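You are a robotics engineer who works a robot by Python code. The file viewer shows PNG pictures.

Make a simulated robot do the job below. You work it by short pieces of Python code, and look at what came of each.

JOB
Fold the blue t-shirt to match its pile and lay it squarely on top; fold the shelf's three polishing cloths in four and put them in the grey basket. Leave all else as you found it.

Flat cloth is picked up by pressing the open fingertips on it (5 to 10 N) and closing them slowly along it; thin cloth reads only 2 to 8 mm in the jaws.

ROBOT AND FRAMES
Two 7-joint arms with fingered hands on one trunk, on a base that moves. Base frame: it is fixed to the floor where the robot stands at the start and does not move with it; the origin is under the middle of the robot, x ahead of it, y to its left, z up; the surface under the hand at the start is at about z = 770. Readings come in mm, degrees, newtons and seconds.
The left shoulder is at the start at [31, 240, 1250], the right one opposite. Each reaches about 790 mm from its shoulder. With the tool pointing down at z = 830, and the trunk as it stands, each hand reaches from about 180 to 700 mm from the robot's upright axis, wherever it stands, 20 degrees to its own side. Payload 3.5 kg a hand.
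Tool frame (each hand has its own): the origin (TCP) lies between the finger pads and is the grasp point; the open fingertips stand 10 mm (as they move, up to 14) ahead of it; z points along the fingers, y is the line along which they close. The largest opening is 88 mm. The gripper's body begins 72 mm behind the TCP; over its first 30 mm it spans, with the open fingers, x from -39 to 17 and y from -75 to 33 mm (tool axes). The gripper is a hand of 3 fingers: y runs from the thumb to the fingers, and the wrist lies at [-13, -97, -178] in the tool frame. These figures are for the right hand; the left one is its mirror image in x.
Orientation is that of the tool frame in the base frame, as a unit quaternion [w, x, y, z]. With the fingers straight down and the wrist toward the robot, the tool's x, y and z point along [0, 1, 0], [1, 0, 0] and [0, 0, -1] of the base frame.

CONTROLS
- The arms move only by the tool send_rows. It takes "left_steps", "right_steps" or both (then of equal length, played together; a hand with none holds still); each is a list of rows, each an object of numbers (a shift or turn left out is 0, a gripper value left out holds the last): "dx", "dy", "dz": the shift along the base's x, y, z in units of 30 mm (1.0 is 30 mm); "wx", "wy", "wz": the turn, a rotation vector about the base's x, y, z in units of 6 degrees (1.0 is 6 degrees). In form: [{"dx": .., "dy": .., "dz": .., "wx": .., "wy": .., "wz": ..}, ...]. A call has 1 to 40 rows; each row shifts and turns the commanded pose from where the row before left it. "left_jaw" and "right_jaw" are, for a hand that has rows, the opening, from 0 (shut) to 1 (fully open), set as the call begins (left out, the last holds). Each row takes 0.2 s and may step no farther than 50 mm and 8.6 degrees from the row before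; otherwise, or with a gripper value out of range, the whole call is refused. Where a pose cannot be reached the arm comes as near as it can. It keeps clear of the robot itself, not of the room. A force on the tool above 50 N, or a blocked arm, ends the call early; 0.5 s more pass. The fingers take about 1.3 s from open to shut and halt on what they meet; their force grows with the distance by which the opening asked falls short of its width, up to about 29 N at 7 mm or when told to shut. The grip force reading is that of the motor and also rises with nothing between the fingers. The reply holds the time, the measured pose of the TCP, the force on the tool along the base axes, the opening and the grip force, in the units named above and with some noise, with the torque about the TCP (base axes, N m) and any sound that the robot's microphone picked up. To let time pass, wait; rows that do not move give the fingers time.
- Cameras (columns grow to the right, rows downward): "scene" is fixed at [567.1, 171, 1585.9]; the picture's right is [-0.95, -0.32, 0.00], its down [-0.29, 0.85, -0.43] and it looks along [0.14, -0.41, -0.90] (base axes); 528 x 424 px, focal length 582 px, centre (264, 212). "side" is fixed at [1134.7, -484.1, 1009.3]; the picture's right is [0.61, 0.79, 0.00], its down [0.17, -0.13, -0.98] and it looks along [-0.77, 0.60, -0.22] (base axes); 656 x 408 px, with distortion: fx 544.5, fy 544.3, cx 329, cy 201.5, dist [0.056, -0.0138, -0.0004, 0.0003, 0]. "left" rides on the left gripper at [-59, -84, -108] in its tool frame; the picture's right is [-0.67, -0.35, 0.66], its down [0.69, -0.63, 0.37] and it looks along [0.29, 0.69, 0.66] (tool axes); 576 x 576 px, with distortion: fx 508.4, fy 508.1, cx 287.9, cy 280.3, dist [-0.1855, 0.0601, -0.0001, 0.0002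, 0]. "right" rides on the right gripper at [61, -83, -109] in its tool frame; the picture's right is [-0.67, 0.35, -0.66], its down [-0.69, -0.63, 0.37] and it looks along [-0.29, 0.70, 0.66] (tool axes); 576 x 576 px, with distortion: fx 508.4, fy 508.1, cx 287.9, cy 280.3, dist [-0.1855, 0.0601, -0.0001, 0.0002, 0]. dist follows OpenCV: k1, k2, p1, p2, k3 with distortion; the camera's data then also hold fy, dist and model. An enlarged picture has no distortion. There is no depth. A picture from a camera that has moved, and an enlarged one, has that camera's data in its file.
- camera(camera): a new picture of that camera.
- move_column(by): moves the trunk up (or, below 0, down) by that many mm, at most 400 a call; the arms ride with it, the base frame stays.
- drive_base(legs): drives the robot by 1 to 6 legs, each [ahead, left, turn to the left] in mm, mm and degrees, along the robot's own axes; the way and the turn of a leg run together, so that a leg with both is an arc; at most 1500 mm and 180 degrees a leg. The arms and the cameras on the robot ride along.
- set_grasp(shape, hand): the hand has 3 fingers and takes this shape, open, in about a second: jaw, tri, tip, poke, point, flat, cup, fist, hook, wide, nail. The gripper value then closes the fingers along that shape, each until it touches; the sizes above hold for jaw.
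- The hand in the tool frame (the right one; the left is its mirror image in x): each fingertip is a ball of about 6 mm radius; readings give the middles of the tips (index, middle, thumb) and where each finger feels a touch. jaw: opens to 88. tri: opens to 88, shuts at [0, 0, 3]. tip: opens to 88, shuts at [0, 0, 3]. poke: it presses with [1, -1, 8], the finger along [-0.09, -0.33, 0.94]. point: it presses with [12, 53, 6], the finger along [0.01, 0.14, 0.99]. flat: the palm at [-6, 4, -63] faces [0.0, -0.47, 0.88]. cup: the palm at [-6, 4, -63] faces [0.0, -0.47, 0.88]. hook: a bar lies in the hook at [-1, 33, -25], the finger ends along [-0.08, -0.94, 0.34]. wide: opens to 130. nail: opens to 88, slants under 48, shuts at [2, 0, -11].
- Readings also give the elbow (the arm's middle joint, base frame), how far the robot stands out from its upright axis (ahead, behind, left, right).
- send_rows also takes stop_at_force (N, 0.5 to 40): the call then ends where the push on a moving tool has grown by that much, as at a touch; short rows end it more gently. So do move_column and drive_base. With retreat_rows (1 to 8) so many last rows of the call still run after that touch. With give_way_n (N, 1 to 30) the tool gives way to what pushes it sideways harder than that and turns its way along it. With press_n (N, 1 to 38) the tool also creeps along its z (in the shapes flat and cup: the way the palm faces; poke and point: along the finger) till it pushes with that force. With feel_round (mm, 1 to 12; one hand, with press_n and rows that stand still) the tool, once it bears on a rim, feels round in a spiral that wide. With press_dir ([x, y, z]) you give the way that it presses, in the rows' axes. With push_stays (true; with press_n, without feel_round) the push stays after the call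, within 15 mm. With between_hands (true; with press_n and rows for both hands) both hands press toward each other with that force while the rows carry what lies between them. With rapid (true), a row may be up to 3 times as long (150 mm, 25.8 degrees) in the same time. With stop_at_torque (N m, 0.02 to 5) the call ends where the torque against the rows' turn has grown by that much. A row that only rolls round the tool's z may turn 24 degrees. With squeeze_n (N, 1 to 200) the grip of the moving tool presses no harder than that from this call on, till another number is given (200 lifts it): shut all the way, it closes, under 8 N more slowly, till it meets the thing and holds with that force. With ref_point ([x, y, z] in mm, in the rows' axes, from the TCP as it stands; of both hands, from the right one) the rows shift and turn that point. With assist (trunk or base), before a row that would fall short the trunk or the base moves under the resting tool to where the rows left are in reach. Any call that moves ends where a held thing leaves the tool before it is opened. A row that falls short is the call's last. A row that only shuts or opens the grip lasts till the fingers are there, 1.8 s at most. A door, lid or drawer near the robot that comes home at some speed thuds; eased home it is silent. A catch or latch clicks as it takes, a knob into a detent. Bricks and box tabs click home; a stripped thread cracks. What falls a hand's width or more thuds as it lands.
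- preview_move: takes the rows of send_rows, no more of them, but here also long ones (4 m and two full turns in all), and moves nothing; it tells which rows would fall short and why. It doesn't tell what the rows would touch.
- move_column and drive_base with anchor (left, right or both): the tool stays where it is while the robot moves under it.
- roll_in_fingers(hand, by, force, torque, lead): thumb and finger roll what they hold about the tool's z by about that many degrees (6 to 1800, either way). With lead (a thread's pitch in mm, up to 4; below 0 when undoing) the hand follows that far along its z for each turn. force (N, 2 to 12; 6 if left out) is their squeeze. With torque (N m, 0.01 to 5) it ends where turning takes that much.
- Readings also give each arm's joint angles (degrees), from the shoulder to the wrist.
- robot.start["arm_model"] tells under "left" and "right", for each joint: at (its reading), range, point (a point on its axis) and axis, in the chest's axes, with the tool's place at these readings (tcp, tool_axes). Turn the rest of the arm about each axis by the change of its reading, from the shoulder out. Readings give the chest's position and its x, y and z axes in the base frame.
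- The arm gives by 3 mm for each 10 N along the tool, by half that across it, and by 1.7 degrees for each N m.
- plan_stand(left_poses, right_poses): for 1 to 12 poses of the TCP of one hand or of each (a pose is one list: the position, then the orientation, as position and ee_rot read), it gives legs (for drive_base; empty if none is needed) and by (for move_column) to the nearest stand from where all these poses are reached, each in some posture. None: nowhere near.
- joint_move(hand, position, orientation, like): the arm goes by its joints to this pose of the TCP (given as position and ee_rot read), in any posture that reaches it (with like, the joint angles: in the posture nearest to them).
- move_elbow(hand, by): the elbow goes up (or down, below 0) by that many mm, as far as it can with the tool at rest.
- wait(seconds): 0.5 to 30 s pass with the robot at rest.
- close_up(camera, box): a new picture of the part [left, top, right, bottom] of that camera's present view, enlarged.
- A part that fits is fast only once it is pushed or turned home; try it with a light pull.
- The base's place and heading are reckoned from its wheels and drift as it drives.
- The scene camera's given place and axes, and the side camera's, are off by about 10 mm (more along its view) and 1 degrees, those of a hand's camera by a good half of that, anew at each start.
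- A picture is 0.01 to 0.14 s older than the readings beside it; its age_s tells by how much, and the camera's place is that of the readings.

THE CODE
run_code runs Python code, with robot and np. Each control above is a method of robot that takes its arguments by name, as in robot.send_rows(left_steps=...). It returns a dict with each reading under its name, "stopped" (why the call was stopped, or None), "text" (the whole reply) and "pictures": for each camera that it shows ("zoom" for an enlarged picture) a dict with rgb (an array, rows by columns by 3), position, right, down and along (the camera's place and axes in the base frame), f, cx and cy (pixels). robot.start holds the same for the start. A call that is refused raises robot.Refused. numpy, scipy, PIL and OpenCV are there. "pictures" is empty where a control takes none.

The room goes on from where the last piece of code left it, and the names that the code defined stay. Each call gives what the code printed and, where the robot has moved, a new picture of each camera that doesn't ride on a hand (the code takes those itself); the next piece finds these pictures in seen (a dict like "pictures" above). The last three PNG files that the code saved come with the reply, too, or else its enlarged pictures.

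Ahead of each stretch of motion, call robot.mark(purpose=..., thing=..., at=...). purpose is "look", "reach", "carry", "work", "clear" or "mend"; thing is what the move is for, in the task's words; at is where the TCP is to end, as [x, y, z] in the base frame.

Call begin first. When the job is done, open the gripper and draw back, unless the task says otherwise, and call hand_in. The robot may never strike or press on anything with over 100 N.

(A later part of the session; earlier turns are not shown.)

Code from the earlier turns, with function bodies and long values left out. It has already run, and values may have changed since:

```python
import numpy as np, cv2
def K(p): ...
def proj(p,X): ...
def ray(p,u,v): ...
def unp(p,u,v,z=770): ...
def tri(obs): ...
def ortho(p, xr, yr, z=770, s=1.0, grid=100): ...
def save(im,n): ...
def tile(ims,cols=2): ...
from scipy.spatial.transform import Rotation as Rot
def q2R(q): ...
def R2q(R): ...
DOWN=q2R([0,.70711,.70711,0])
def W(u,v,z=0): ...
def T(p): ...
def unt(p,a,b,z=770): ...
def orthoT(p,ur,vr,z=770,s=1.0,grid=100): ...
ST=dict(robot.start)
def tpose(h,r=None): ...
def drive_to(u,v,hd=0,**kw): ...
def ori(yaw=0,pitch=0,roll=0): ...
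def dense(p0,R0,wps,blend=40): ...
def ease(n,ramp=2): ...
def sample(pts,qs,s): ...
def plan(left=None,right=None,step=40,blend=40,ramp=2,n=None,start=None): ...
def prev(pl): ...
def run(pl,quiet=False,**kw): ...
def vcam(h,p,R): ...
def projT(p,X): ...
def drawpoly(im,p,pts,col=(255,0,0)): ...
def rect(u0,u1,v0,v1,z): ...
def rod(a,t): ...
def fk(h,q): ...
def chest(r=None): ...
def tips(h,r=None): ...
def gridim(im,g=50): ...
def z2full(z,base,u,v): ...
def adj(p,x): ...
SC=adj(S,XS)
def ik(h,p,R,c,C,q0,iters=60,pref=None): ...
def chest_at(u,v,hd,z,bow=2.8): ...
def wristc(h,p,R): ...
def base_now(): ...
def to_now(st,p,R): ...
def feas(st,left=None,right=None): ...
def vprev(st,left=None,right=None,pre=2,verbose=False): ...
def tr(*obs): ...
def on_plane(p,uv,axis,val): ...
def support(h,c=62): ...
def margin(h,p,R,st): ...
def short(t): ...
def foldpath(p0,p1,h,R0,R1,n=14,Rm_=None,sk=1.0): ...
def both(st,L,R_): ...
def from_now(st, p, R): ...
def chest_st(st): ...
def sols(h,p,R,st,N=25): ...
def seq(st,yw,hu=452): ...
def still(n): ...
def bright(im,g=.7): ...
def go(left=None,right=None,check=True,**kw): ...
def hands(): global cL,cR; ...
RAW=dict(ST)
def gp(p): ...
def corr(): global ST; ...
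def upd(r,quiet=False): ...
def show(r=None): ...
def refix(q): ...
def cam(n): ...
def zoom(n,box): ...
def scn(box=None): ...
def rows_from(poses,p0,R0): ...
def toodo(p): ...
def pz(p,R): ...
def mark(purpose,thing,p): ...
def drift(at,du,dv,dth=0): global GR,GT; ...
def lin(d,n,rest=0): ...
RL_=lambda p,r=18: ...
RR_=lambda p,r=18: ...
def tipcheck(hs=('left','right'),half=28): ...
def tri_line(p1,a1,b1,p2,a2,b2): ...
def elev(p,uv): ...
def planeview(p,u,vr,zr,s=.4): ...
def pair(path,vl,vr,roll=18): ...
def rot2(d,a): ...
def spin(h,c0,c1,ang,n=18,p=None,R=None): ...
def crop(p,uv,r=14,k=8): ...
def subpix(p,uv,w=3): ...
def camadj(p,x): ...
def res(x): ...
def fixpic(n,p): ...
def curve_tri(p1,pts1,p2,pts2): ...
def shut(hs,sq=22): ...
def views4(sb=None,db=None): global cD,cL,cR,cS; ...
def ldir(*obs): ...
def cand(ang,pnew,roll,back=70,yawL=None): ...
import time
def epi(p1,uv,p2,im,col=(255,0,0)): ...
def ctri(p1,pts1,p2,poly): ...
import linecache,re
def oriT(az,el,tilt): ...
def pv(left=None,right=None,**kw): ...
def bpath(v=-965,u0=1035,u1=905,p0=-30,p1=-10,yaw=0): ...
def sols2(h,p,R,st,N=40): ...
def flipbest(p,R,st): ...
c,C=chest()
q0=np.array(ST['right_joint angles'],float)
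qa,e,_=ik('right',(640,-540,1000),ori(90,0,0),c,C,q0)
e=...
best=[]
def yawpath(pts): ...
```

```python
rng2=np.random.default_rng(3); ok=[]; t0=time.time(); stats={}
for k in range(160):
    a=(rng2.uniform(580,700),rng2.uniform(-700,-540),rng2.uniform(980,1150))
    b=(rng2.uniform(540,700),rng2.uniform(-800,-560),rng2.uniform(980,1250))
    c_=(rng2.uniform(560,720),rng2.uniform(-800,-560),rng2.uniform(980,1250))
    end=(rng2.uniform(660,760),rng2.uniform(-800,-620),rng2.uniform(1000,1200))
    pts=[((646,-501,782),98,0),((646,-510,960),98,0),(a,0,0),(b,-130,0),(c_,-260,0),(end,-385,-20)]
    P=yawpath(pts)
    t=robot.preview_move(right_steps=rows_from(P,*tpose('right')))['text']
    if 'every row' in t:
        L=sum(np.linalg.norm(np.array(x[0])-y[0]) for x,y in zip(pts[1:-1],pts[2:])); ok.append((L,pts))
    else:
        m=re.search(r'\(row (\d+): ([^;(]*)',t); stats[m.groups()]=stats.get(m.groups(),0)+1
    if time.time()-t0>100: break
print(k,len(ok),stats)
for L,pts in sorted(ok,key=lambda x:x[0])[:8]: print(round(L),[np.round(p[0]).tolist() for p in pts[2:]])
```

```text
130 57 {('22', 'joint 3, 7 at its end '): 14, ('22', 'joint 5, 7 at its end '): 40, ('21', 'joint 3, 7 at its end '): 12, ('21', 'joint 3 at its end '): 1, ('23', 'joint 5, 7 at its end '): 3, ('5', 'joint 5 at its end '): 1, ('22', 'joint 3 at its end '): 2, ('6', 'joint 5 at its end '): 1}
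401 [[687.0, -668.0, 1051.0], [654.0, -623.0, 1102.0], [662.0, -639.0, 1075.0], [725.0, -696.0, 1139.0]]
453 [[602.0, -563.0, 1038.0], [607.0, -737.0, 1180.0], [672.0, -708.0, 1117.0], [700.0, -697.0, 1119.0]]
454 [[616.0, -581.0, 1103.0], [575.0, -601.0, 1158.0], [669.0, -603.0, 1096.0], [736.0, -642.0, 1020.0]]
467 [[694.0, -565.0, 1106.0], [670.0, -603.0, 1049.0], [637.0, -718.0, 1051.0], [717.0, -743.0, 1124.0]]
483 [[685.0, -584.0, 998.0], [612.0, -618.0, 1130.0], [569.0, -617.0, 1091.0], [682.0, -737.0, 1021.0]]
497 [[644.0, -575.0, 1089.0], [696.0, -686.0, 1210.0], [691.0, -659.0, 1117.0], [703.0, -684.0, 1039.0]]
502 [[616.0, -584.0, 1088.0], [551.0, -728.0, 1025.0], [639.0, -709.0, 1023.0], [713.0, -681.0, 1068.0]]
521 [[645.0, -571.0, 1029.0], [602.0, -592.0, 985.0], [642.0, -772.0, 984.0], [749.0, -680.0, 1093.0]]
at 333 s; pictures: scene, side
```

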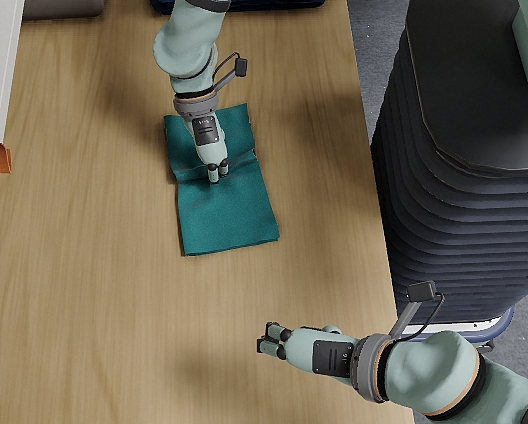

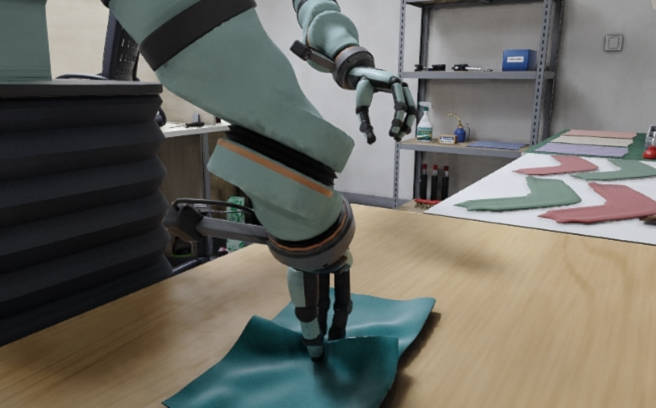

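```python
upd(robot.send_rows(right_steps=still(2),right_jaw=0,squeeze_n=22),True)
mark('work','teal polishing cloth',(646,-505,950))
pl=pv(right=[((646,-503,950),ori(98,0,0))],step=24,ramp=3)
run({k:v+still(2) for k,v in pl.items()})
time.sleep(1.5)
cR=cam('right'); cL=cam('left'); zD=zoom('side',[180,100,460,408]); save(bright(tile([cR['rgb'],zD['rgb']]),.7),'h.png')
```

```text
11 rows: every row is in reach
t 336.6 stopped: None
  left p [ 560.3 -199.1  930.1] ypr [  0.1 -15.  -24.7] F [-1.5 -3.7  0. ] w 23.8 gf 0.0 elb [ 244.   26. 1232.] q [-10, 89, -32, 126, -25, -20, 134]
  right p [ 645.8 -502.5  948.7] ypr [98.  -0.   0.1] F [-0.5  0.7 -0.5] w 0.0 gf 22.5 elb [ 534. -716. 1352.] q [112, 18, -140, 83, -138, -34, -108]
  base [ 207. -514.] -1.6 chest [ 191. -513. 1255.] trav [-330.0, 125.0]
at 338 s; pictures: scene, side, h.png
```

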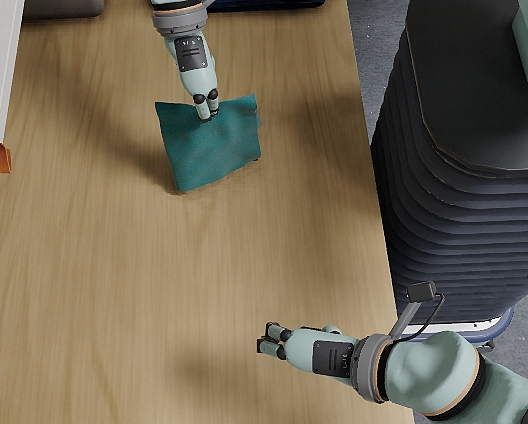

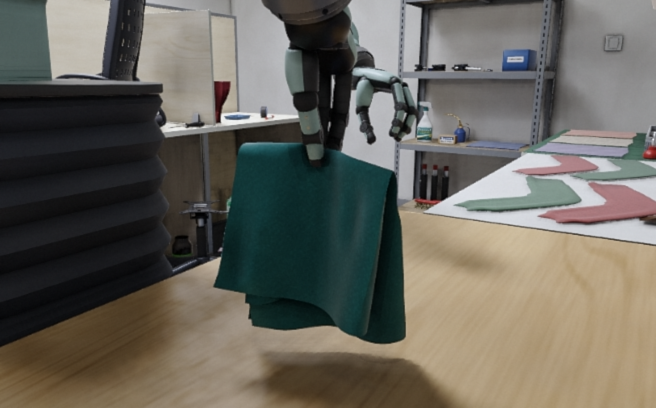

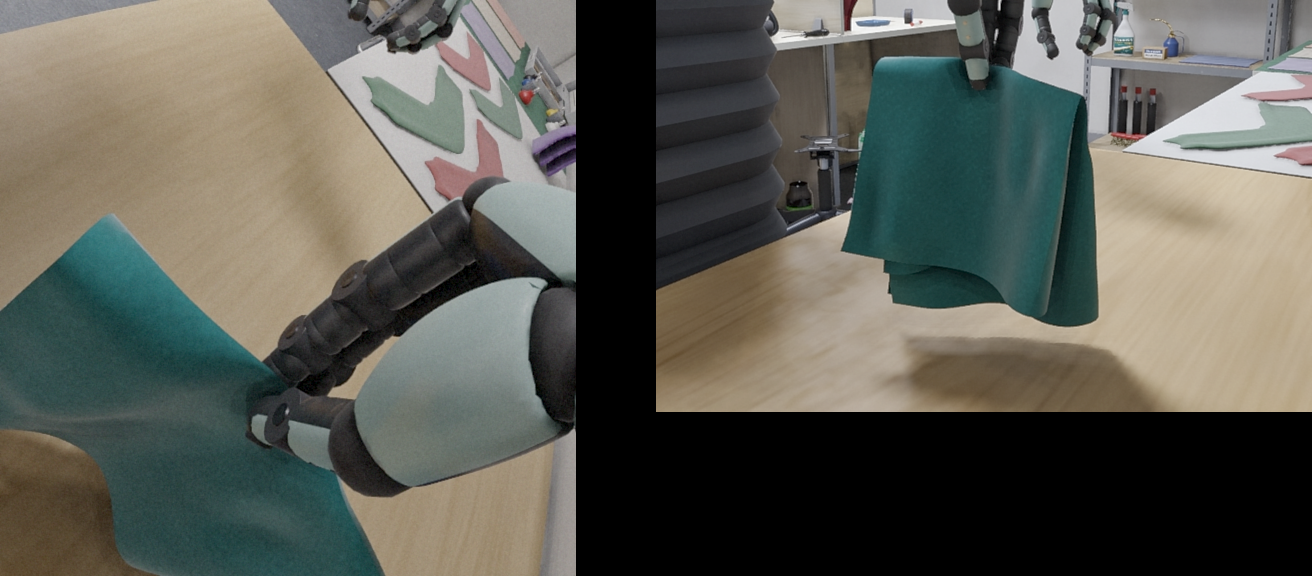

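```python
st=(185,-850,39,1254)
def carry_pose(): return to_now(st,(835,-950,1030),ori(0,-22,0))
pc,Rc=carry_pose(); print(pc.round(),(Rc*DOWN.inv()).as_euler('ZYX',degrees=True).round())
tail=[to_now(st,*x) for x in bpath()[1:]]
for m in [(660,-630,1070),(650,-650,1100),(640,-680,1080),(670,-660,1050),(640,-620,1100),(620,-680,1060),(660,-700,1100)]:
    P=yawpath([((646,-503,949),98,0),(m,30,0),(m,-300,0),(pc,-400.6,-22)])+tail
    t=robot.preview_move(right_steps=rows_from(P,*tpose('right')))['text']; print(len(P),m,t.split('\n')[0][:260])
```

```text
[  635. -1013.  1031.] [-41. -22.  -0.]
27 (660, -630, 1070) every row is in reach
27 (650, -650, 1100) right hand would fall short: row 20, 21, 22, 23, 24, 25, 26, 27 (row 20: joint 3, 7 at its end (1 is at the shoulder); short by 20.0 mm and 6.0 degrees; another posture of the arm reaches the last pose; with assist the robot looks for a place from which the ro
27 (640, -680, 1080) right hand would fall short: row 22, 23, 24, 25, 26, 27 (row 22: joint 5, 7 at its end (1 is at the shoulder); short by 20.0 mm and 7.0 degrees; another posture of the arm reaches the last pose; with assist the robot looks for a place from which the rows are i
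27 (670, -660, 1050) every row is in reach
27 (640, -620, 1100) every row is in reach
27 (620, -680, 1060) right hand would fall short: row 22, 23, 24, 25, 26, 27 (row 22: joint 5, 7 at its end (1 is at the shoulder); short by 21.0 mm and 7.0 degrees; another posture of the arm reaches the last pose; with assist the robot looks for a place from which the rows are i
27 (660, -700, 1100) right hand would fall short: row 21, 22, 23, 24, 25, 26, 27 (row 21: joint 3, 7 at its end (1 is at the shoulder); short by 61.0 mm and 20.0 degrees; another posture of the arm reaches the last pose; with assist the robot looks for a place from which the rows
at 339 s; pictures: scene, side
```

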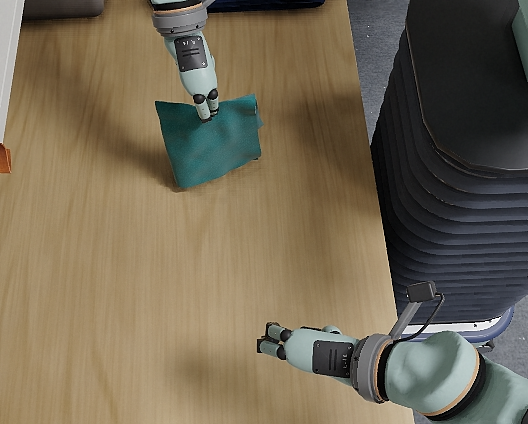

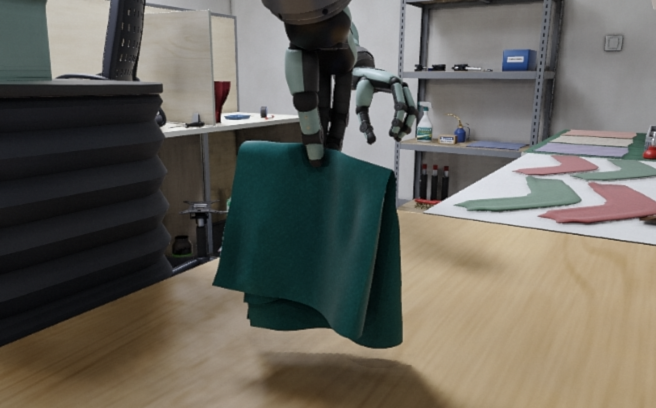

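```python
m=(665,-620,1060)
pl=pv(right=[((655,-570,1020),ori(65,0,0)),(m,ori(30,0,0))],step=45,ramp=2)
mark('mend','teal polishing cloth',m)
if pl:
    run(pl,quiet=True)
    p0,R0=tpose('right')
    steps=[10,14]+[17]*17+[10,7]; print(sum(steps))
    ys=30-np.cumsum(steps)
    P=[(p0,Rot.from_euler('z',y-30,degrees=True)*R0) for y in ys]
    full=P+yawpath([(m,-300,0),(pc,-400.6,-22)])+tail
    t=robot.preview_move(right_steps=rows_from(full,*tpose('right')))['text']; print(t.split('\n')[0][:300])
    if 'every row' in t:
        r=run(dict(right_steps=rows_from(P,p0,R0)))
    else: show()
```

```text
11 rows: every row is in reach
330
every row is in reach
t 346.6 stopped: None
  left p [ 560.3 -198.7  929.9] ypr [  0.1 -15.  -24.8] F [ 1.  -4.9  0.8] w 23.8 gf 0.0 elb [ 243.   25. 1231.] q [-10, 89, -33, 126, -25, -20, 134]
  right p [ 665.7 -620.7 1060.4] ypr [59.7 -0.2 -0.1] F [-2.1  2.4  0.3] w 0.0 gf 22.0 elb [ 477. -894. 1406.] q [114, 56, -123, 109, -69, 18, 168]
  base [ 207. -514.] -1.6 chest [ 190. -513. 1256.] trav [-330.0, 125.0]
at 347 s; pictures: scene, side
```

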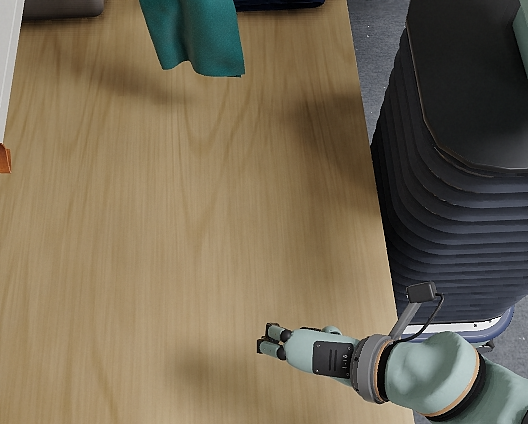

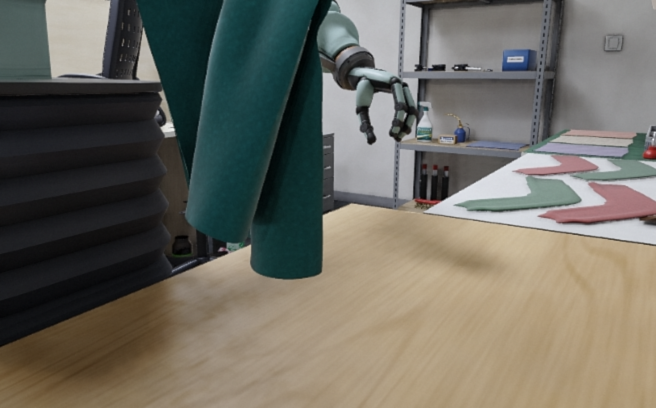

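```python
pl=plan(right=[(pc,Rc)],step=44,ramp=2)
t=robot.preview_move(right_steps=pl['right_steps']+rows_from(tail,pc,Rc))['text']; print(t.split('\n')[0][:300])
if 'every row' in t:
    mark('carry','teal polishing cloth',pc)
    run(pl)
cR=cam('right'); save(bright(cR['rgb'],.7),'h.png')
```

```text
every row is in reach
t 351.0 stopped: None
  left p [ 560.2 -199.9  930.2] ypr [  0.1 -15.  -24.7] F [ 0.  -2.8  0.3] w 23.8 gf 0.0 elb [ 244.   26. 1231.] q [-10, 89, -32, 126, -25, -20, 134]
  right p [  635.9 -1014.2  1029.5] ypr [-40.5 -21.8   0.2] F [-1.6  0.5 -0.1] w 0.0 gf 21.6 elb [  315. -1037.  1340.] q [89, 97, -119, 122, 36, -74, 141]
  base [ 207. -514.] -1.6 chest [ 190. -515. 1255.] trav [-330.0, 125.0]
at 351 s; pictures: scene, side, h.png
```

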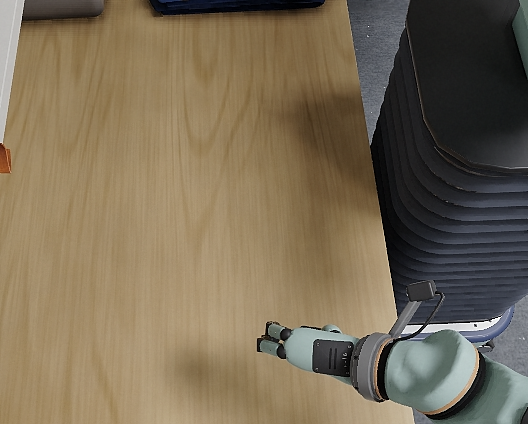

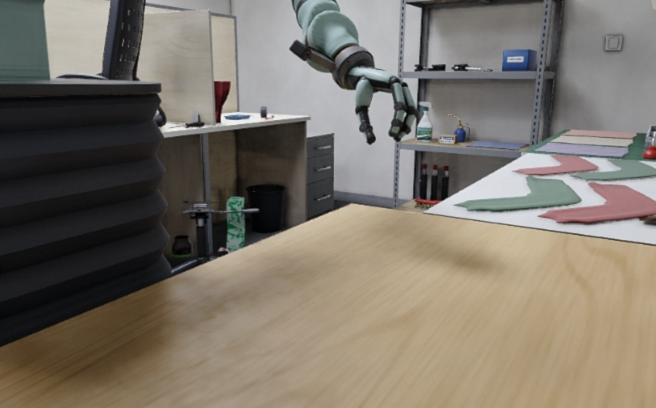

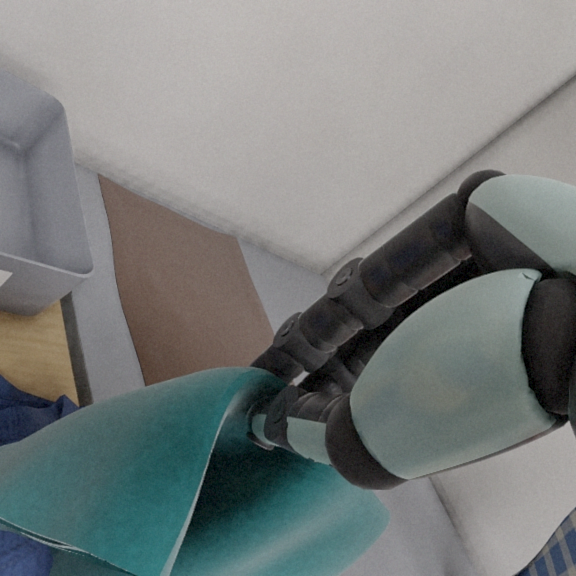

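```python
bR1=cR
mark('carry','teal polishing cloth',(825,-950,1030))
r=drive_to(175,-850,39)
cR=cam('right'); cL=cam('left'); bR2=cR; save(bright(tile([gridim(cL['rgb']),gridim(cR['rgb'])]),.7),'h.png'); print(r['text'][:200])
```

```text
t 357.7 stopped: stopped in leg 1: the robot was blocked (the scanner: something stands in the base's way); the commanded pose is now the measured one
  left p [ 246.8 -354.   930.2] ypr [ 38.7 -15.  -24.7] F [ 1.4 -1.1 -0.5] w 23.8 gf 0.1 elb [-141. -376. 1231.] q [-10, 89, -32, 126, -25, -20, 134]
  right p [ 813.9 -943.3 1029.8] ypr [ -1.9 -21.8   0.1] F [-0.4  1.5 -0.4] w 0.0 gf 22.1 elb [  577. -1161.  1340.] q [89, 97, -119, 122, 36, -74, 141]
  base [ 167. -821.] 37.0 chest [ 154. -831. 1255.] trav [-330.0, 124.0]
  >> stops so far: 1 | stopped in leg 1: the robot was blocked (the scanner: something stands in the base's way); the commanded pose is now the measured one
time: 357.7
left_position: [352.5, -241.0, 930.2]
left_ee_rot: [0.236, 0.251, 0.936, 0.075]
left_wrist_force: [1.7, -0.5, -0.5]
left_torque: [0.18, -0.03, 0.05]
left_grip_width: 23.8
left_finger_force
at 358 s; pictures: scene, side, h.png
```

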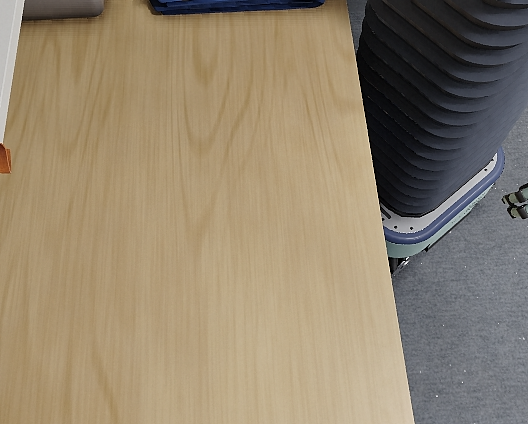

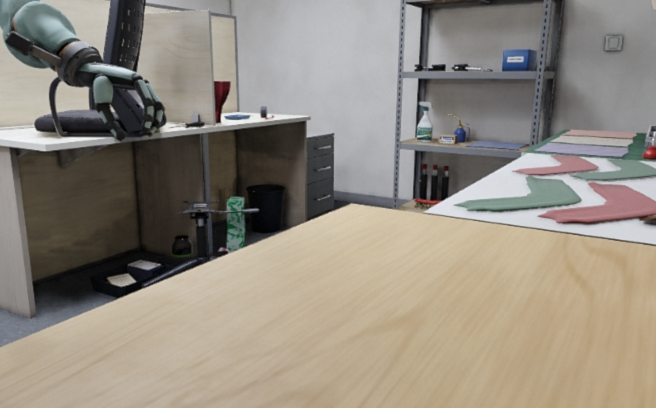

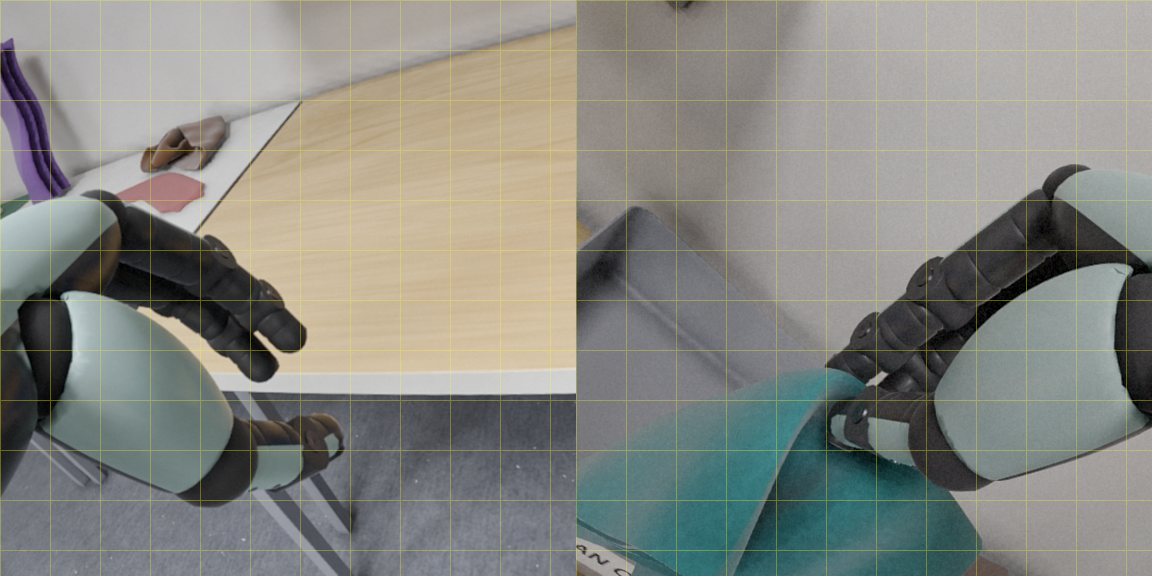

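```python
print('near-right rim',unt(bR1,93,270,840).round(),'far-right rim',unt(bR1,62,102,840).round(),'near-right foot',unt(bR1,45,310,771).round(),'far right floor',unt(bR1,20,148,773).round())
print('far-left rim',unt(bR2,59,207,840).round(),'far-left floor',unt(bR2,45,275,773).round(), 'far rim pt',unt(bR2,245,355,840).round())
zS=zoom('scene',[0,0,150,60])
print('scene foot',unt(zS,345,60,771).round(),unt(zS,80,75,771).round())
print('table front edge',unt(cL,576,368,770).round(),unt(cL,310,374,770).round(),unt(cL,222,376,770).round(),' left edge',unt(cL,301,102,770).round(),unt(cL,197,232,770).round())
tp=tips('left'); print(projT(SC,tp))
z=scn([478,165,528,235]); im=bright(gridim(z['rgb'])).copy()
for X,q in zip(tp,projT(z,tp)): cv2.circle(im,(int(q[0]),int(q[1])),int(6*z['f']/np.linalg.norm(X-T(z['position']))),(255,0,0),1)
save(im,'a.png')
```

```text
near-right rim [  854. -1126.   840.] far-right rim [ 1092. -1128.   840.] near-right foot [  860. -1122.   771.] far right floor [ 1076. -1115.   773.]
far-left rim [1087. -838.  840.] far-left floor [1089. -867.  773.] far rim pt [ 1112. -1059.   840.]
scene foot [ 866. -859.  771.] [1007. -858.  771.]
table front edge [ 389. -426.  770.] [ 387. -241.  770.] [ 383. -157.  770.]  left edge [1092.   36.  770.] [635.  27. 770.]
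[[510.32850498 202.12355996]
 [516.13751663 211.7254542 ]
 [526.39164046 192.75315122]]
at 358 s; pictures: a.png
```

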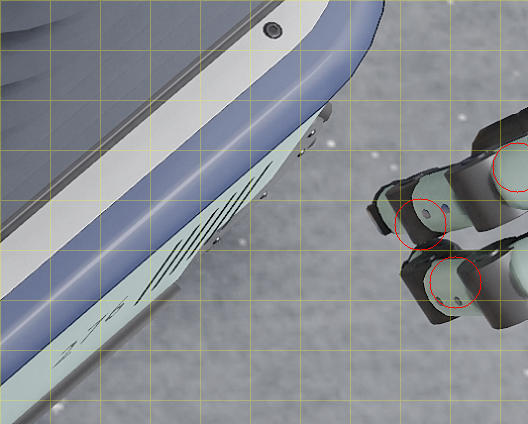

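```python
vb=-965
P1=[((985,vb,1015),ori(0,-32,0)),((1015,vb,935),ori(0,-35,0))]
P2=[((1000,vb,900),ori(0,-35,0)),((960,vb,872),ori(0,-30,0)),((925,vb,835),ori(0,-20,0)),((903,vb,798),ori(0,-8,0))]
if pv(right=P1+P2,step=40,blend=15):
    pl=pv(right=P1,step=36,blend=25,ramp=3)
    mark('carry','teal polishing cloth',P1[-1][0])
    run({k:v+still(2) for k,v in pl.items()})
cR=cam('right'); save(bright(gridim(cR['rgb']),.7),'h.png')
```

```text
14 rows: every row is in reach
11 rows: every row is in reach
t 361.2 stopped: None
  left p [ 246.9 -354.2  930.5] ypr [ 38.7 -15.  -24.7] F [ 0.5 -2.2 -0.4] w 23.8 gf 0.1 elb [-141. -376. 1232.] q [-10, 89, -32, 126, -25, -20, 134]
  right p [1015.1 -964.6  934.7] ypr [  0. -35.   0.] F [-0.9 -0.2  1. ] w 0.0 gf 21.4 elb [  631. -1063.  1214.] q [62, 67, -105, 57, 2, -41, 153]
  base [ 167. -821.] 37.0 chest [ 155. -831. 1254.] trav [-330.0, 124.0]
  >> stops so far: 1
at 361 s; pictures: scene, side, h.png
```

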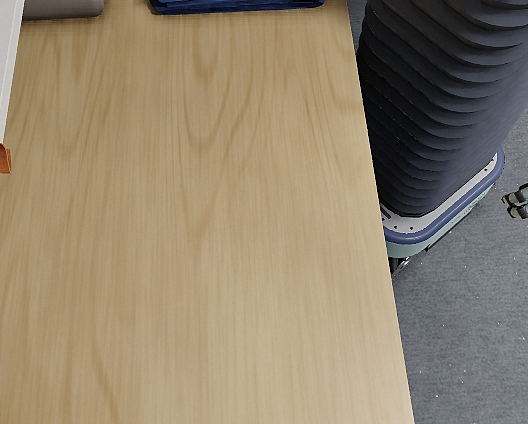

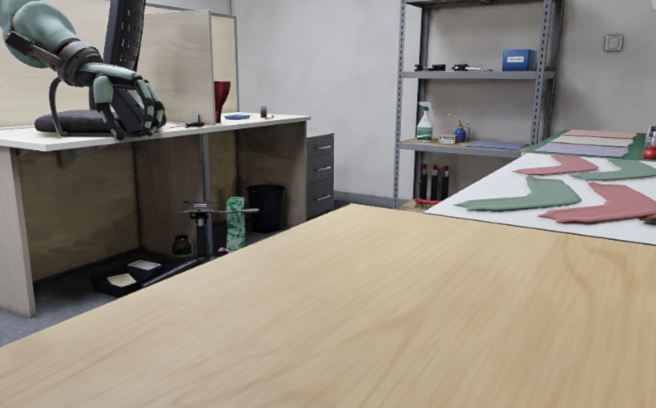

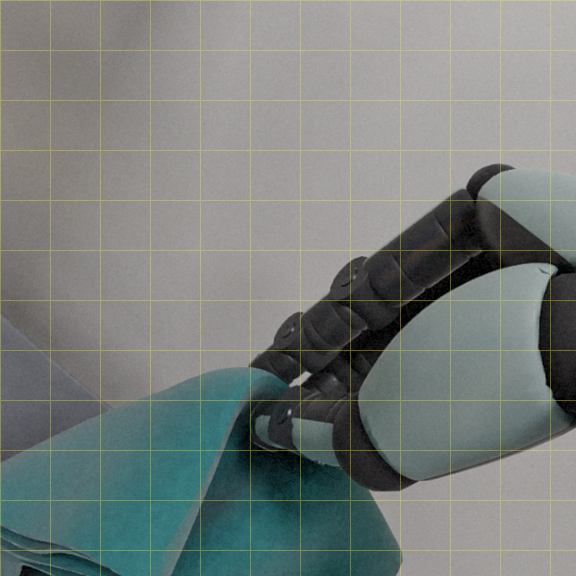

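```python
for p_,R_ in [((540,-640,1020),ori(-25,-20,-15)),((560,-660,1050),ori(-20,-15,-25)),((600,-640,1050),ori(-25,-10,-25)),((600,-640,1050),ori(-15,-10,-35)),((580,-620,1100),ori(-20,-10,-30))]:
    vc=vcam('left',p_,R_); print(p_,T(vc['position']).round(),projT(vc,[(1015,-965,935),(1015,-965,790),(880,-900,790),(900,-1050,790)]).round().tolist()); pv(left=[((400,-470,1000),None),(p_,R_)])
for pit in (-5,-12,-20):
    print(pit); pv(right=[((1010,vb,935),ori(0,pit,0))])
```

```text
(540, -640, 1020) [ 420. -616. 1103.] [[310.0, 134.0], [362.0, 215.0], [398.0, 253.0], [453.0, 178.0]]
16 rows: every row is in reach
(560, -660, 1050) [ 452. -629. 1146.] [[308.0, 140.0], [345.0, 229.0], [378.0, 280.0], [443.0, 210.0]]
16 rows: every row is in reach
(600, -640, 1050) [ 503. -603. 1156.] [[289.0, 115.0], [327.0, 206.0], [370.0, 257.0], [427.0, 184.0]]
16 rows: every row is in reach
(600, -640, 1050) [ 504. -600. 1155.] [[339.0, 124.0], [355.0, 222.0], [386.0, 281.0], [458.0, 222.0]]
16 rows: every row is in reach
(580, -620, 1100) [ 484. -582. 1206.] [[325.0, 143.0], [349.0, 229.0], [385.0, 284.0], [445.0, 220.0]]
16 rows: every row is in reach
-5
7 rows: every row is in reach
-12
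6 rows: every row is in reach
-20
4 rows: every row is in reach
at 361 s; pictures: scene, side
```

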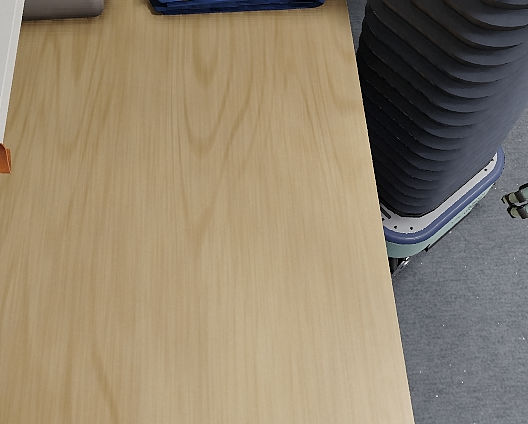

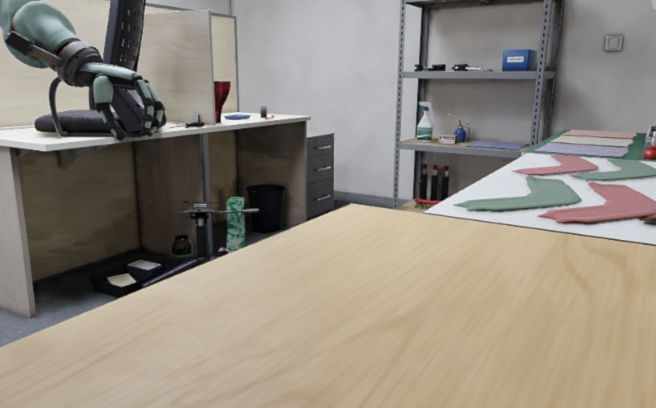

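```python
pl=pv(left=[((400,-470,1010),ori(15,-12,-27)),((600,-640,1090),ori(-18,-10,-30))],right=[((1018,vb,938),ori(0,-6,0))],step=45,ramp=2)
if pl:
    mark('look','grey basket',(600,-640,1090))
    run({k:v+still(1) for k,v in pl.items()})
time.sleep(1)
cL=cam('left'); cR=cam('right'); q=projT(cL,(1000,-975,850))[0]; zL=zoom('left',[q[0]-105,q[1]-110,q[0]+105,q[1]+100])
save(bright(tile([gridim(zL['rgb']),cR['rgb']]),.7),'h.png')
```

```text
13 rows: every row is in reach
t 365.9 stopped: None
  left p [ 600.9 -641.  1090.6] ypr [-18.2 -10.1 -30.1] F [ 1.  -1.9  0.8] w 23.8 gf 0.2 elb [ 297. -471. 1406.] q [121, 24, -131, 86, 50, 31, 88]
  right p [1019.  -964.5  938. ] ypr [ 0.1 -6.3  0.2] F [-1.4 -0.5  1.2] w 0.0 gf 21.9 elb [  623. -1031.  1158.] q [48, 53, -25, 32, 56, -48, 36]
  base [ 167. -821.] 37.0 chest [ 156. -832. 1255.] trav [-330.0, 124.0]
  >> the trunk leant on something, up to 6 N | stops so far: 1
at 366 s; pictures: scene, side, h.png
```

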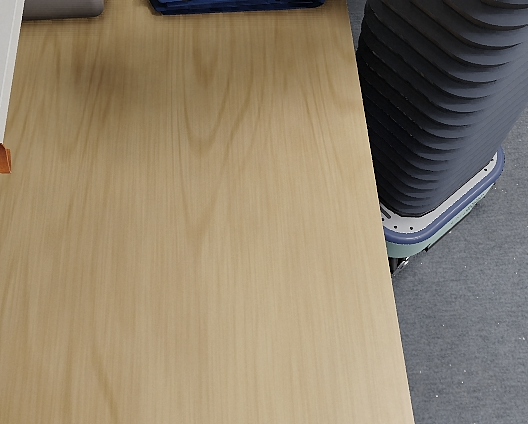

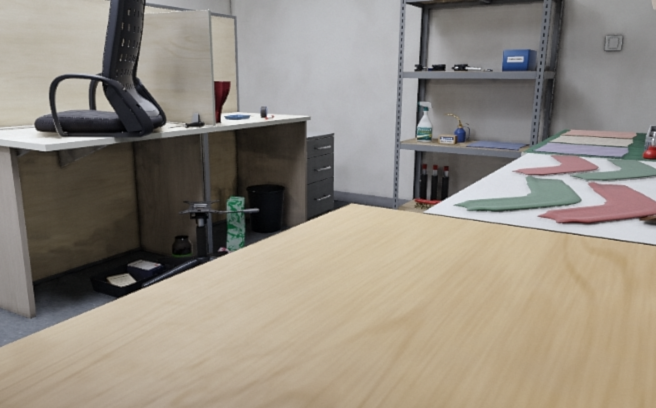

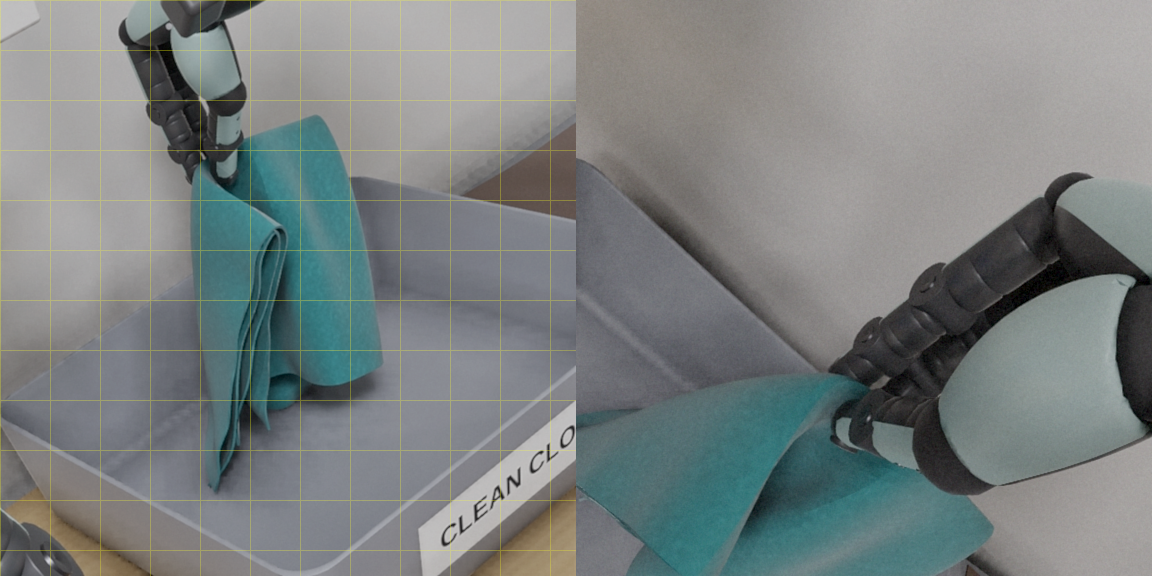

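```python
print({k:v for k,v in RAW.items() if not k.startswith(('left','right')) and k not in('text','chest axes')})
print(RAW['text'][-900:])
zS=zoom('scene',[320,0,528,200]); save(bright(zS['rgb'],.6),'a.png')
print([on_plane(zL,q,2,800).round() for q in [(215,492),(268,431),(285,410),(335,386),(383,366)]])
print(tr((zL,285,232),(cR,160,572)),tr((zL,320,117),(cR,418,527)))
```

```text
[190, 189, 186],
        [190, 189, 187],
        [190, 189, 188],
        ...,
        [103, 107, 113],
        [108, 112, 118],
        [108, 111, 117]],

       [[189, 188, 186],
        [190, 189, 187],
        [191, 190, 188],
        ...,
        [111, 115, 121],
        [116, 120, 126],
        [120, 124, 129]],

       ...,

       [[ 61,  80, 124],
        [ 57,  76, 121],
        [ 47,  66, 110],
        ...,
        [ 81,  81,  83],
        [ 84,  84,  87],
        [ 92,  93,  95]],

       [[ 57,  78, 123],
        [ 48,  68, 113],
        [ 57,  76, 121],
        ...,
        [ 85,  84,  86],
        [ 84,  85,  87],
        [118, 119, 121]],

       [[ 54,  75, 121],
        [ 57,  78, 124],
        [ 57,  77, 123],
        ...,
        [ 90,  90,  93],
        [113, 114, 117],
        [137, 139, 142]]], shape=(424, 528, 3), dtype=uint8)}, 'right': {'position': array([ 407.1, -179.6, 1056.6]), 'right': array([ 0.3497, -0.6706,  0.6542]), 'down': array([-0.6288, -0.6857, -0.3668]), 'along': array([ 0.6946, -0.2831, -0.6614]), 'f': 508.4, 'cx': 287.9, 'cy': 280.3, 'fy': 508.1, 'dist': array([-1.855e-01,  6.010e-02, -1.000e-04,  2.000e-04,  0.000e+00]), 'model': 'radial', 'age_s': 0.085, 'rgb': array([[[ 71,  88, 127],
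        [ 73,  90, 129],
        [ 76,  94, 132],
        ...,
        [180, 172, 171],
        [178, 170, 168],
        [176, 172, 167]],

       [[ 72,  87, 127],
        [ 73,  90, 129],
        [ 75,  91, 130],
        ...,
        [180, 173, 173],
        [178, 171, 169],
        [176, 173, 169]],

       [[ 69,  86, 124],
        [ 71,  87, 127],
        [ 73,  88, 126],
        ...,
        [178, 173, 170],
        [175, 171, 167],
        [173, 169, 165]],

       ...,

       [[ 77,  80,  84],
        [ 76,  77,  83],
        [ 77,  76,  83],
        ...,
        [ 72,  67,  64],
        [ 70,  65,  60],
        [ 67,  61,  59]],

       [[ 80,  83,  88],
        [ 78,  78,  84],
        [ 80,  80,  85],
        ...,
        [ 72,  67,  63],
        [ 71,  65,  59],
        [ 68,  64,  59]],

       [[ 77,  80,  87],
        [ 77,  79,  84],
        [ 84,  83,  89],
        ...,
        [ 71,  65,  59],
        [ 69,  63,  57],
        [ 71,  66,  61]]], shape=(576, 576, 3), dtype=uint8)}, 'left': {'position': array([ 371.6,   47. , 1073.1]), 'right': array([-0.3495, -0.67  , -0.655 ]), 'down': array([-0.6315,  0.6848, -0.3637]), 'along': array([ 0.6922,  0.2866, -0.6624]), 'f': 508.4, 'cx': 287.9, 'cy': 280.3, 'fy': 508.1, 'dist': array([-1.855e-01,  6.010e-02, -1.000e-04,  2.000e-04,  0.000e+00]), 'model': 'radial', 'age_s': 0.086, 'rgb': array([[[ 80,  76,  76],
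        [ 80,  76,  77],
        [ 79,  76,  77],
        ...,
        [ 64,  79, 123],
        [ 64,  79, 123],
        [ 61,  77, 121]],

       [[ 79,  74,  76],
        [ 78,  75,  75],
        [ 78,  74,  75],
        ...,
        [ 62,  79, 121],
        [ 62,  79, 122],
        [ 63,  79, 124]],

       [[ 79,  75,  76],
        [ 79,  75,  76],
        [ 78,  74,  74],
        ...,
        [ 63,  81, 124],
        [ 64,  81, 124],
        [ 67,  83, 128]],

       ...,

       [[170, 169, 170],
        [170, 170, 171],
        [168, 169, 169],
        ...,
        [169, 147, 112],
        [169, 146, 110],
        [169, 147, 112]],

       [[169, 170, 169],
        [170, 169, 170],
        [168, 169, 170],
        ...,
        [167, 145, 110],
        [169, 145, 110],
        [168, 146, 111]],

       [[171, 171, 170],
        [170, 171, 172],
        [169, 169, 171],
        ...,
        [169, 148, 113],
        [170, 147, 112],
        [168, 146, 111]]], shape=(576, 576, 3), dtype=uint8)}, 'side': {'position': array([1134.7, -484.1, 1009.3]), 'right': array([0.6142, 0.7892, 0.    ]), 'down': array([ 0.1717, -0.1336, -0.9761]), 'along': array([-0.7703,  0.5995, -0.2175]), 'f': 544.5, 'cx': 329.0, 'cy': 201.5, 'fy': 544.3, 'dist': array([ 0.056 , -0.0138, -0.0004,  0.0003,  0.    ]), 'model': 'radial', 'age_s': 0.094, 'rgb': array([[[197, 193, 183],
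        [197, 193, 183],
        [196, 192, 182],
        ...,
        [152, 151, 155],
        [152, 150, 154],
        [153, 151, 155]],

       [[197, 193, 184],
        [197, 193, 183],
        [197, 193, 183],
        ...,
        [153, 151, 155],
        [152, 150, 154],
        [152, 151, 155]],

       [[196, 192, 182],
        [197, 193, 184],
        [197, 193, 184],
        ...,
        [154, 152, 156],
        [152, 150, 154],
        [152, 149, 155]],

       ...,

       [[188, 174, 154],
        [188, 174, 154],
        [188, 174, 154],
        ...,
        [ 84, 102, 146],
        [ 86, 103, 148],
        [ 86, 103, 149]],

       [[187, 173, 153],
        [188, 175, 154],
        [187, 174, 154],
        ...,
        [ 83, 100, 144],
        [ 84, 101, 145],
        [ 85, 103, 148]],

       [[188, 174, 154],
        [187, 173, 153],
        [186, 173, 152],
        ...,
        [ 80,  98, 142],
        [ 79,  97, 140],
        [ 79,  97, 141]]], shape=(408, 656, 3), dtype=uint8)}}, 'arm_model': {'left': {'at': [20.23, -6.37, -12.76, 115.38, 27.61, -119.97, 54.45], 'range': [[-66.0, 170.0], [-23.0, 147.0], [-147.0, 147.0], [2.0, 144.0], [-164.0, 164.0], [-164.0, 164.0], [-172.0, 172.0]], 'point': [[37.6, 173.6, 1.0], [44.5, 240.7, 2.2], [73.3, 229.1, -82.7], [166.0, 192.9, -270.7], [245.8, 164.4, -225.8], [374.5, 119.3, -87.2], [409.7, 119.3, -129.5]], 'axis': [[0.0005, -0.9555, -0.295], [0.9377, -0.1021, 0.3322], [-0.3188, 0.1281, 0.9391], [-0.3422, -0.9396, 0.012], [-0.662, 0.232, -0.7127], [-0.8612, -0.5039, -0.0658], [-0.6396, 0.0001, 0.7687]], 'slides': [False, False, False, False, False, False, False], 'tcp': [479.9, 106.6, -260.2], 'tool_axes': [[-0.0005, 1.0, -0.0006], [0.9988, 0.0005, 0.0482], [0.0482, -0.0006, -0.9988]]}, 'right': {'at': [20.26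, 11.01, 0.97, 110.96, 43.46, -110.46, 43.98], 'range': [[-66.0, 170.0], [-23.0, 147.0], [-147.0, 147.0], [2.0, 144.0], [-164.0, 164.0], [-164.0, 164.0], [-172.0, 172.0]], 'point': [[37.6, -172.4, 1.2], [44.5, -239.4, 2.4], [75.7, -255.1, -80.9], [175.7, -289.1, -265.6], [263.6, -279.9, -228.1], [409.8, -252.2, -103.0], [445.0, -252.3, -145.2]], 'axis': [[-0.0006, -0.9552, 0.296], [-0.9375, -0.1025, -0.3325], [0.346, -0.1733, -0.9221], [0.021, -0.9811, 0.1923], [0.7522, 0.1422, 0.6434], [0.7817, -0.6236, 0.0013], [0.6409, -0.0003, -0.7677]], 'slides': [False, False, False, False, False, False, False], 'tcp': [515.4, -239.6, -275.8], 'tool_axes': [[0.0006, 1.0, 0.0002], [0.9988, -0.0006, 0.0498], [0.0498, 0.0001, -0.9988]]}}, 'the left hand was carried 47.0 mm aside': '', 'cut short': 'leg 1', 'stops so far': 1, 'stopped in leg 1': "the robot was blocked (the scanner: something stands in the base's way); the commanded pose is now the measured one", 'the trunk leant on something, up to 6 N': ''}
 -131.2, 85.9, 50.3, 30.6, 88.4]
left_elbow: [447.0, -326.0, 1406.0]
right_position: [1308.8, -474.6, 938.0]
right_ee_rot: [0.028, 0.539, 0.841, 0.047]
right_wrist_force: [-1.1, -1.0, 1.2]
right_torque: [0.1, 0.03, 0.13]
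right_grip_width: 0.0
right_finger_force: 21.9
right_shape: jaw
right_fingertips: [[5.7, 0.7, 2.3], [-10.4, 1.7, 2.8], [-2.5, -8.4, 1.8]]
right_joint angles: [47.9, 53.0, -24.7, 31.9, 56.5, -48.2, 36.4]
right_elbow: [976.0, -700.0, 1158.0]
left joints allow a turn about the tool's z of: [70.0, -30.0]
right joints allow a turn about the tool's z of: [30.0, -10.0]
the trunk leant on something, up to 6 N
trunk travel left (down, up): [-330.0, 124.0]
robot x, y, heading: [474.1, -699.2, 61.6]
stands out: [620.0, 250.0, 300.0, 660.0]
chest position: [469.2, -712.8, 1254.7]
chest axes: [[0.4745, 0.8791, -0.0452], [-0.88, 0.475, 0.0011], [0.0225, 0.0392, 0.999]]
stops so far: 1
[array([ 975., -890.,  800.]), array([ 989., -941.,  800.]), array([ 995., -959.,  800.]), array([ 987., -989.,  800.]), array([  977., -1015.,   800.])]
(array([ 970.4, -966.5,  908.8]), array([0.1, 0.1])) (array([ 1027. , -1049. ,   920.6]), array([0.1, 0.1]))
at 366 s; pictures: a.png
```

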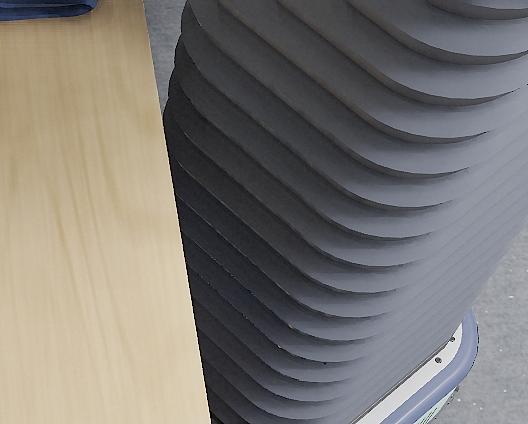

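```python
def at_dist(p,uv,c,d):
    o=T(p['position']); r=T(ray(p,*uv)); b=r@(np.array(c)-o); D_=b*b-(np.sum((np.array(c)-o)**2)-d*d)
    return [(o+r*(b+s*np.sqrt(D_))).round() for s in(-1,1)] if D_>0 else ('miss',round(np.sqrt(d*d-D_)))
c0=np.array([1019,-965,946.])
print(at_dist(zL,(280,228),c0,72),at_dist(zL,(320,117),c0,72)); print(projT(zL,tips('right')))
for q in [(215,492),(268,431),(383,366)]: print(at_dist(zL,q,c0,165))
b=base_now(); mark('mend','trunk at the table edge',(999,-965,938))
r=drive_to(b[0]-20,b[1],b[2])
cL=cam('left'); q=projT(cL,(1000,-975,850))[0]; zL=zoom('left',[q[0]-105,q[1]-110,q[0]+105,q[1]+100]); zS=zoom('scene',[320,0,528,200])
save(bright(tile([gridim(zL['rgb']),zS['rgb']]),.7),'h.png')
```

```text
[array([ 952., -950.,  923.]), array([ 1018., -1000.,   883.])] [array([ 951., -985.,  961.]), array([ 1010., -1035.,   930.])]
[[193.68233885 171.57229117]
 [216.58814132 157.10309861]
 [218.15898627 167.66589113]]
('miss', 168)
[array([ 898., -878.,  875.]), array([1012., -956.,  781.])]
[array([ 870., -922.,  891.]), array([  983., -1020.,   795.])]
t 367.6 stopped: None
  left p [ 578.6 -640.7 1091.4] ypr [-18.  -10.3 -30. ] F [ 0.4 -0.4 -0.7] w 23.8 gf 0.0 elb [ 276. -469. 1406.] q [121, 24, -131, 86, 51, 30, 88]
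  right p [ 998.2 -965.2  939.3] ypr [ 0.1 -6.1  0.1] F [-0.   0.2 -0.1] w 0.0 gf 21.7 elb [  603. -1031.  1159.] q [48, 53, -25, 32, 57, -48, 36]
  base [ 148. -822.] 37.0 chest [ 135. -832. 1255.] trav [-330.0, 125.0]
  >> the trunk leant on something, up to 6 N | stops so far: 1
at 368 s; pictures: scene, side, h.png
```

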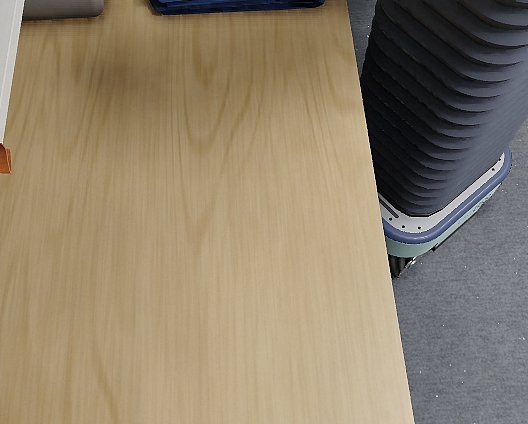

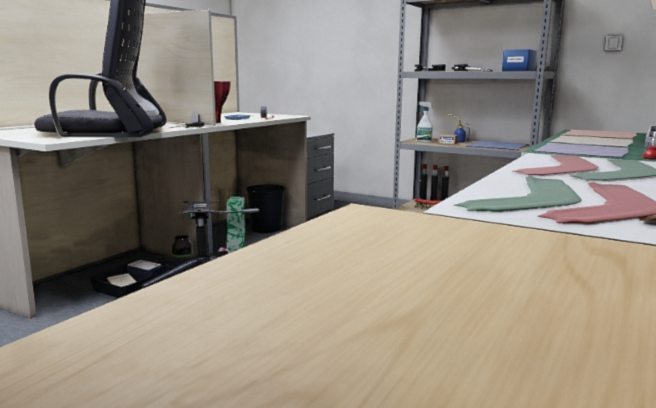

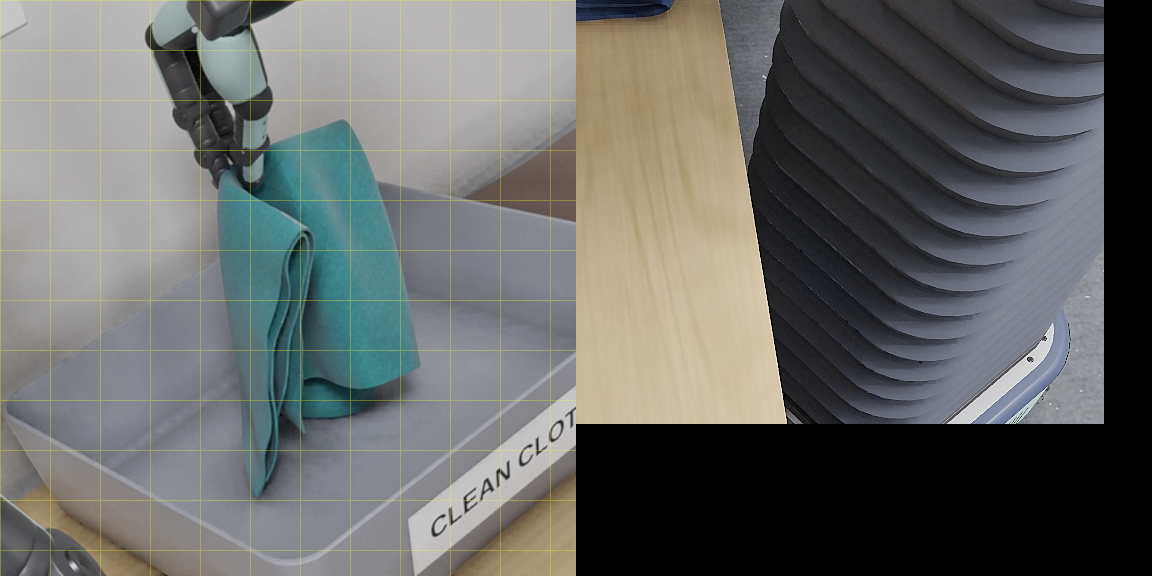

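```python
P1=[((1034,-963,938),ori(-10,-20,0)),((1030,-963,918),ori(-10,-22,0)),((995,-963,895),ori(-10,-26,0)),((960,-963,872),ori(-10,-28,0))]
P2=[((932,-963,845),ori(-8,-22,0)),((910,-963,812),ori(-6,-10,0))]
if pv(right=P1+P2,step=20,blend=6):
    pl=pv(right=P1,step=17,blend=6,ramp=2)
    mark('carry','teal polishing cloth',P2[-1][0])
    run(pl)
cL=cam('left'); cR=cam('right'); q=projT(cL,(975,-975,830))[0]; zL=zoom('left',[q[0]-105,q[1]-110,q[0]+105,q[1]+100])
save(bright(tile([gridim(zL['rgb']),cR['rgb']]),.7),'h.png')
```

```text
18 rows: every row is in reach
14 rows: every row is in reach
t 373.0 stopped: None
  left p [ 581.  -640.8 1090.5] ypr [-18.  -10.1 -30.2] F [ 0.9 -0.6 -0.1] w 23.8 gf 0.1 elb [ 276. -469. 1406.] q [121, 24, -131, 86, 50, 30, 88]
  right p [ 959.9 -962.5  871. ] ypr [ -9.8 -28.    0.3] F [-0.5  0.5  0.1] w 0.0 gf 22.4 elb [  567. -1082.  1110.] q [32, 55, -44, 57, 5, -50, 112]
  base [ 148. -822.] 37.0 chest [ 137. -832. 1255.] trav [-330.0, 125.0]
  >> stops so far: 1
at 373 s; pictures: scene, side, h.png
```

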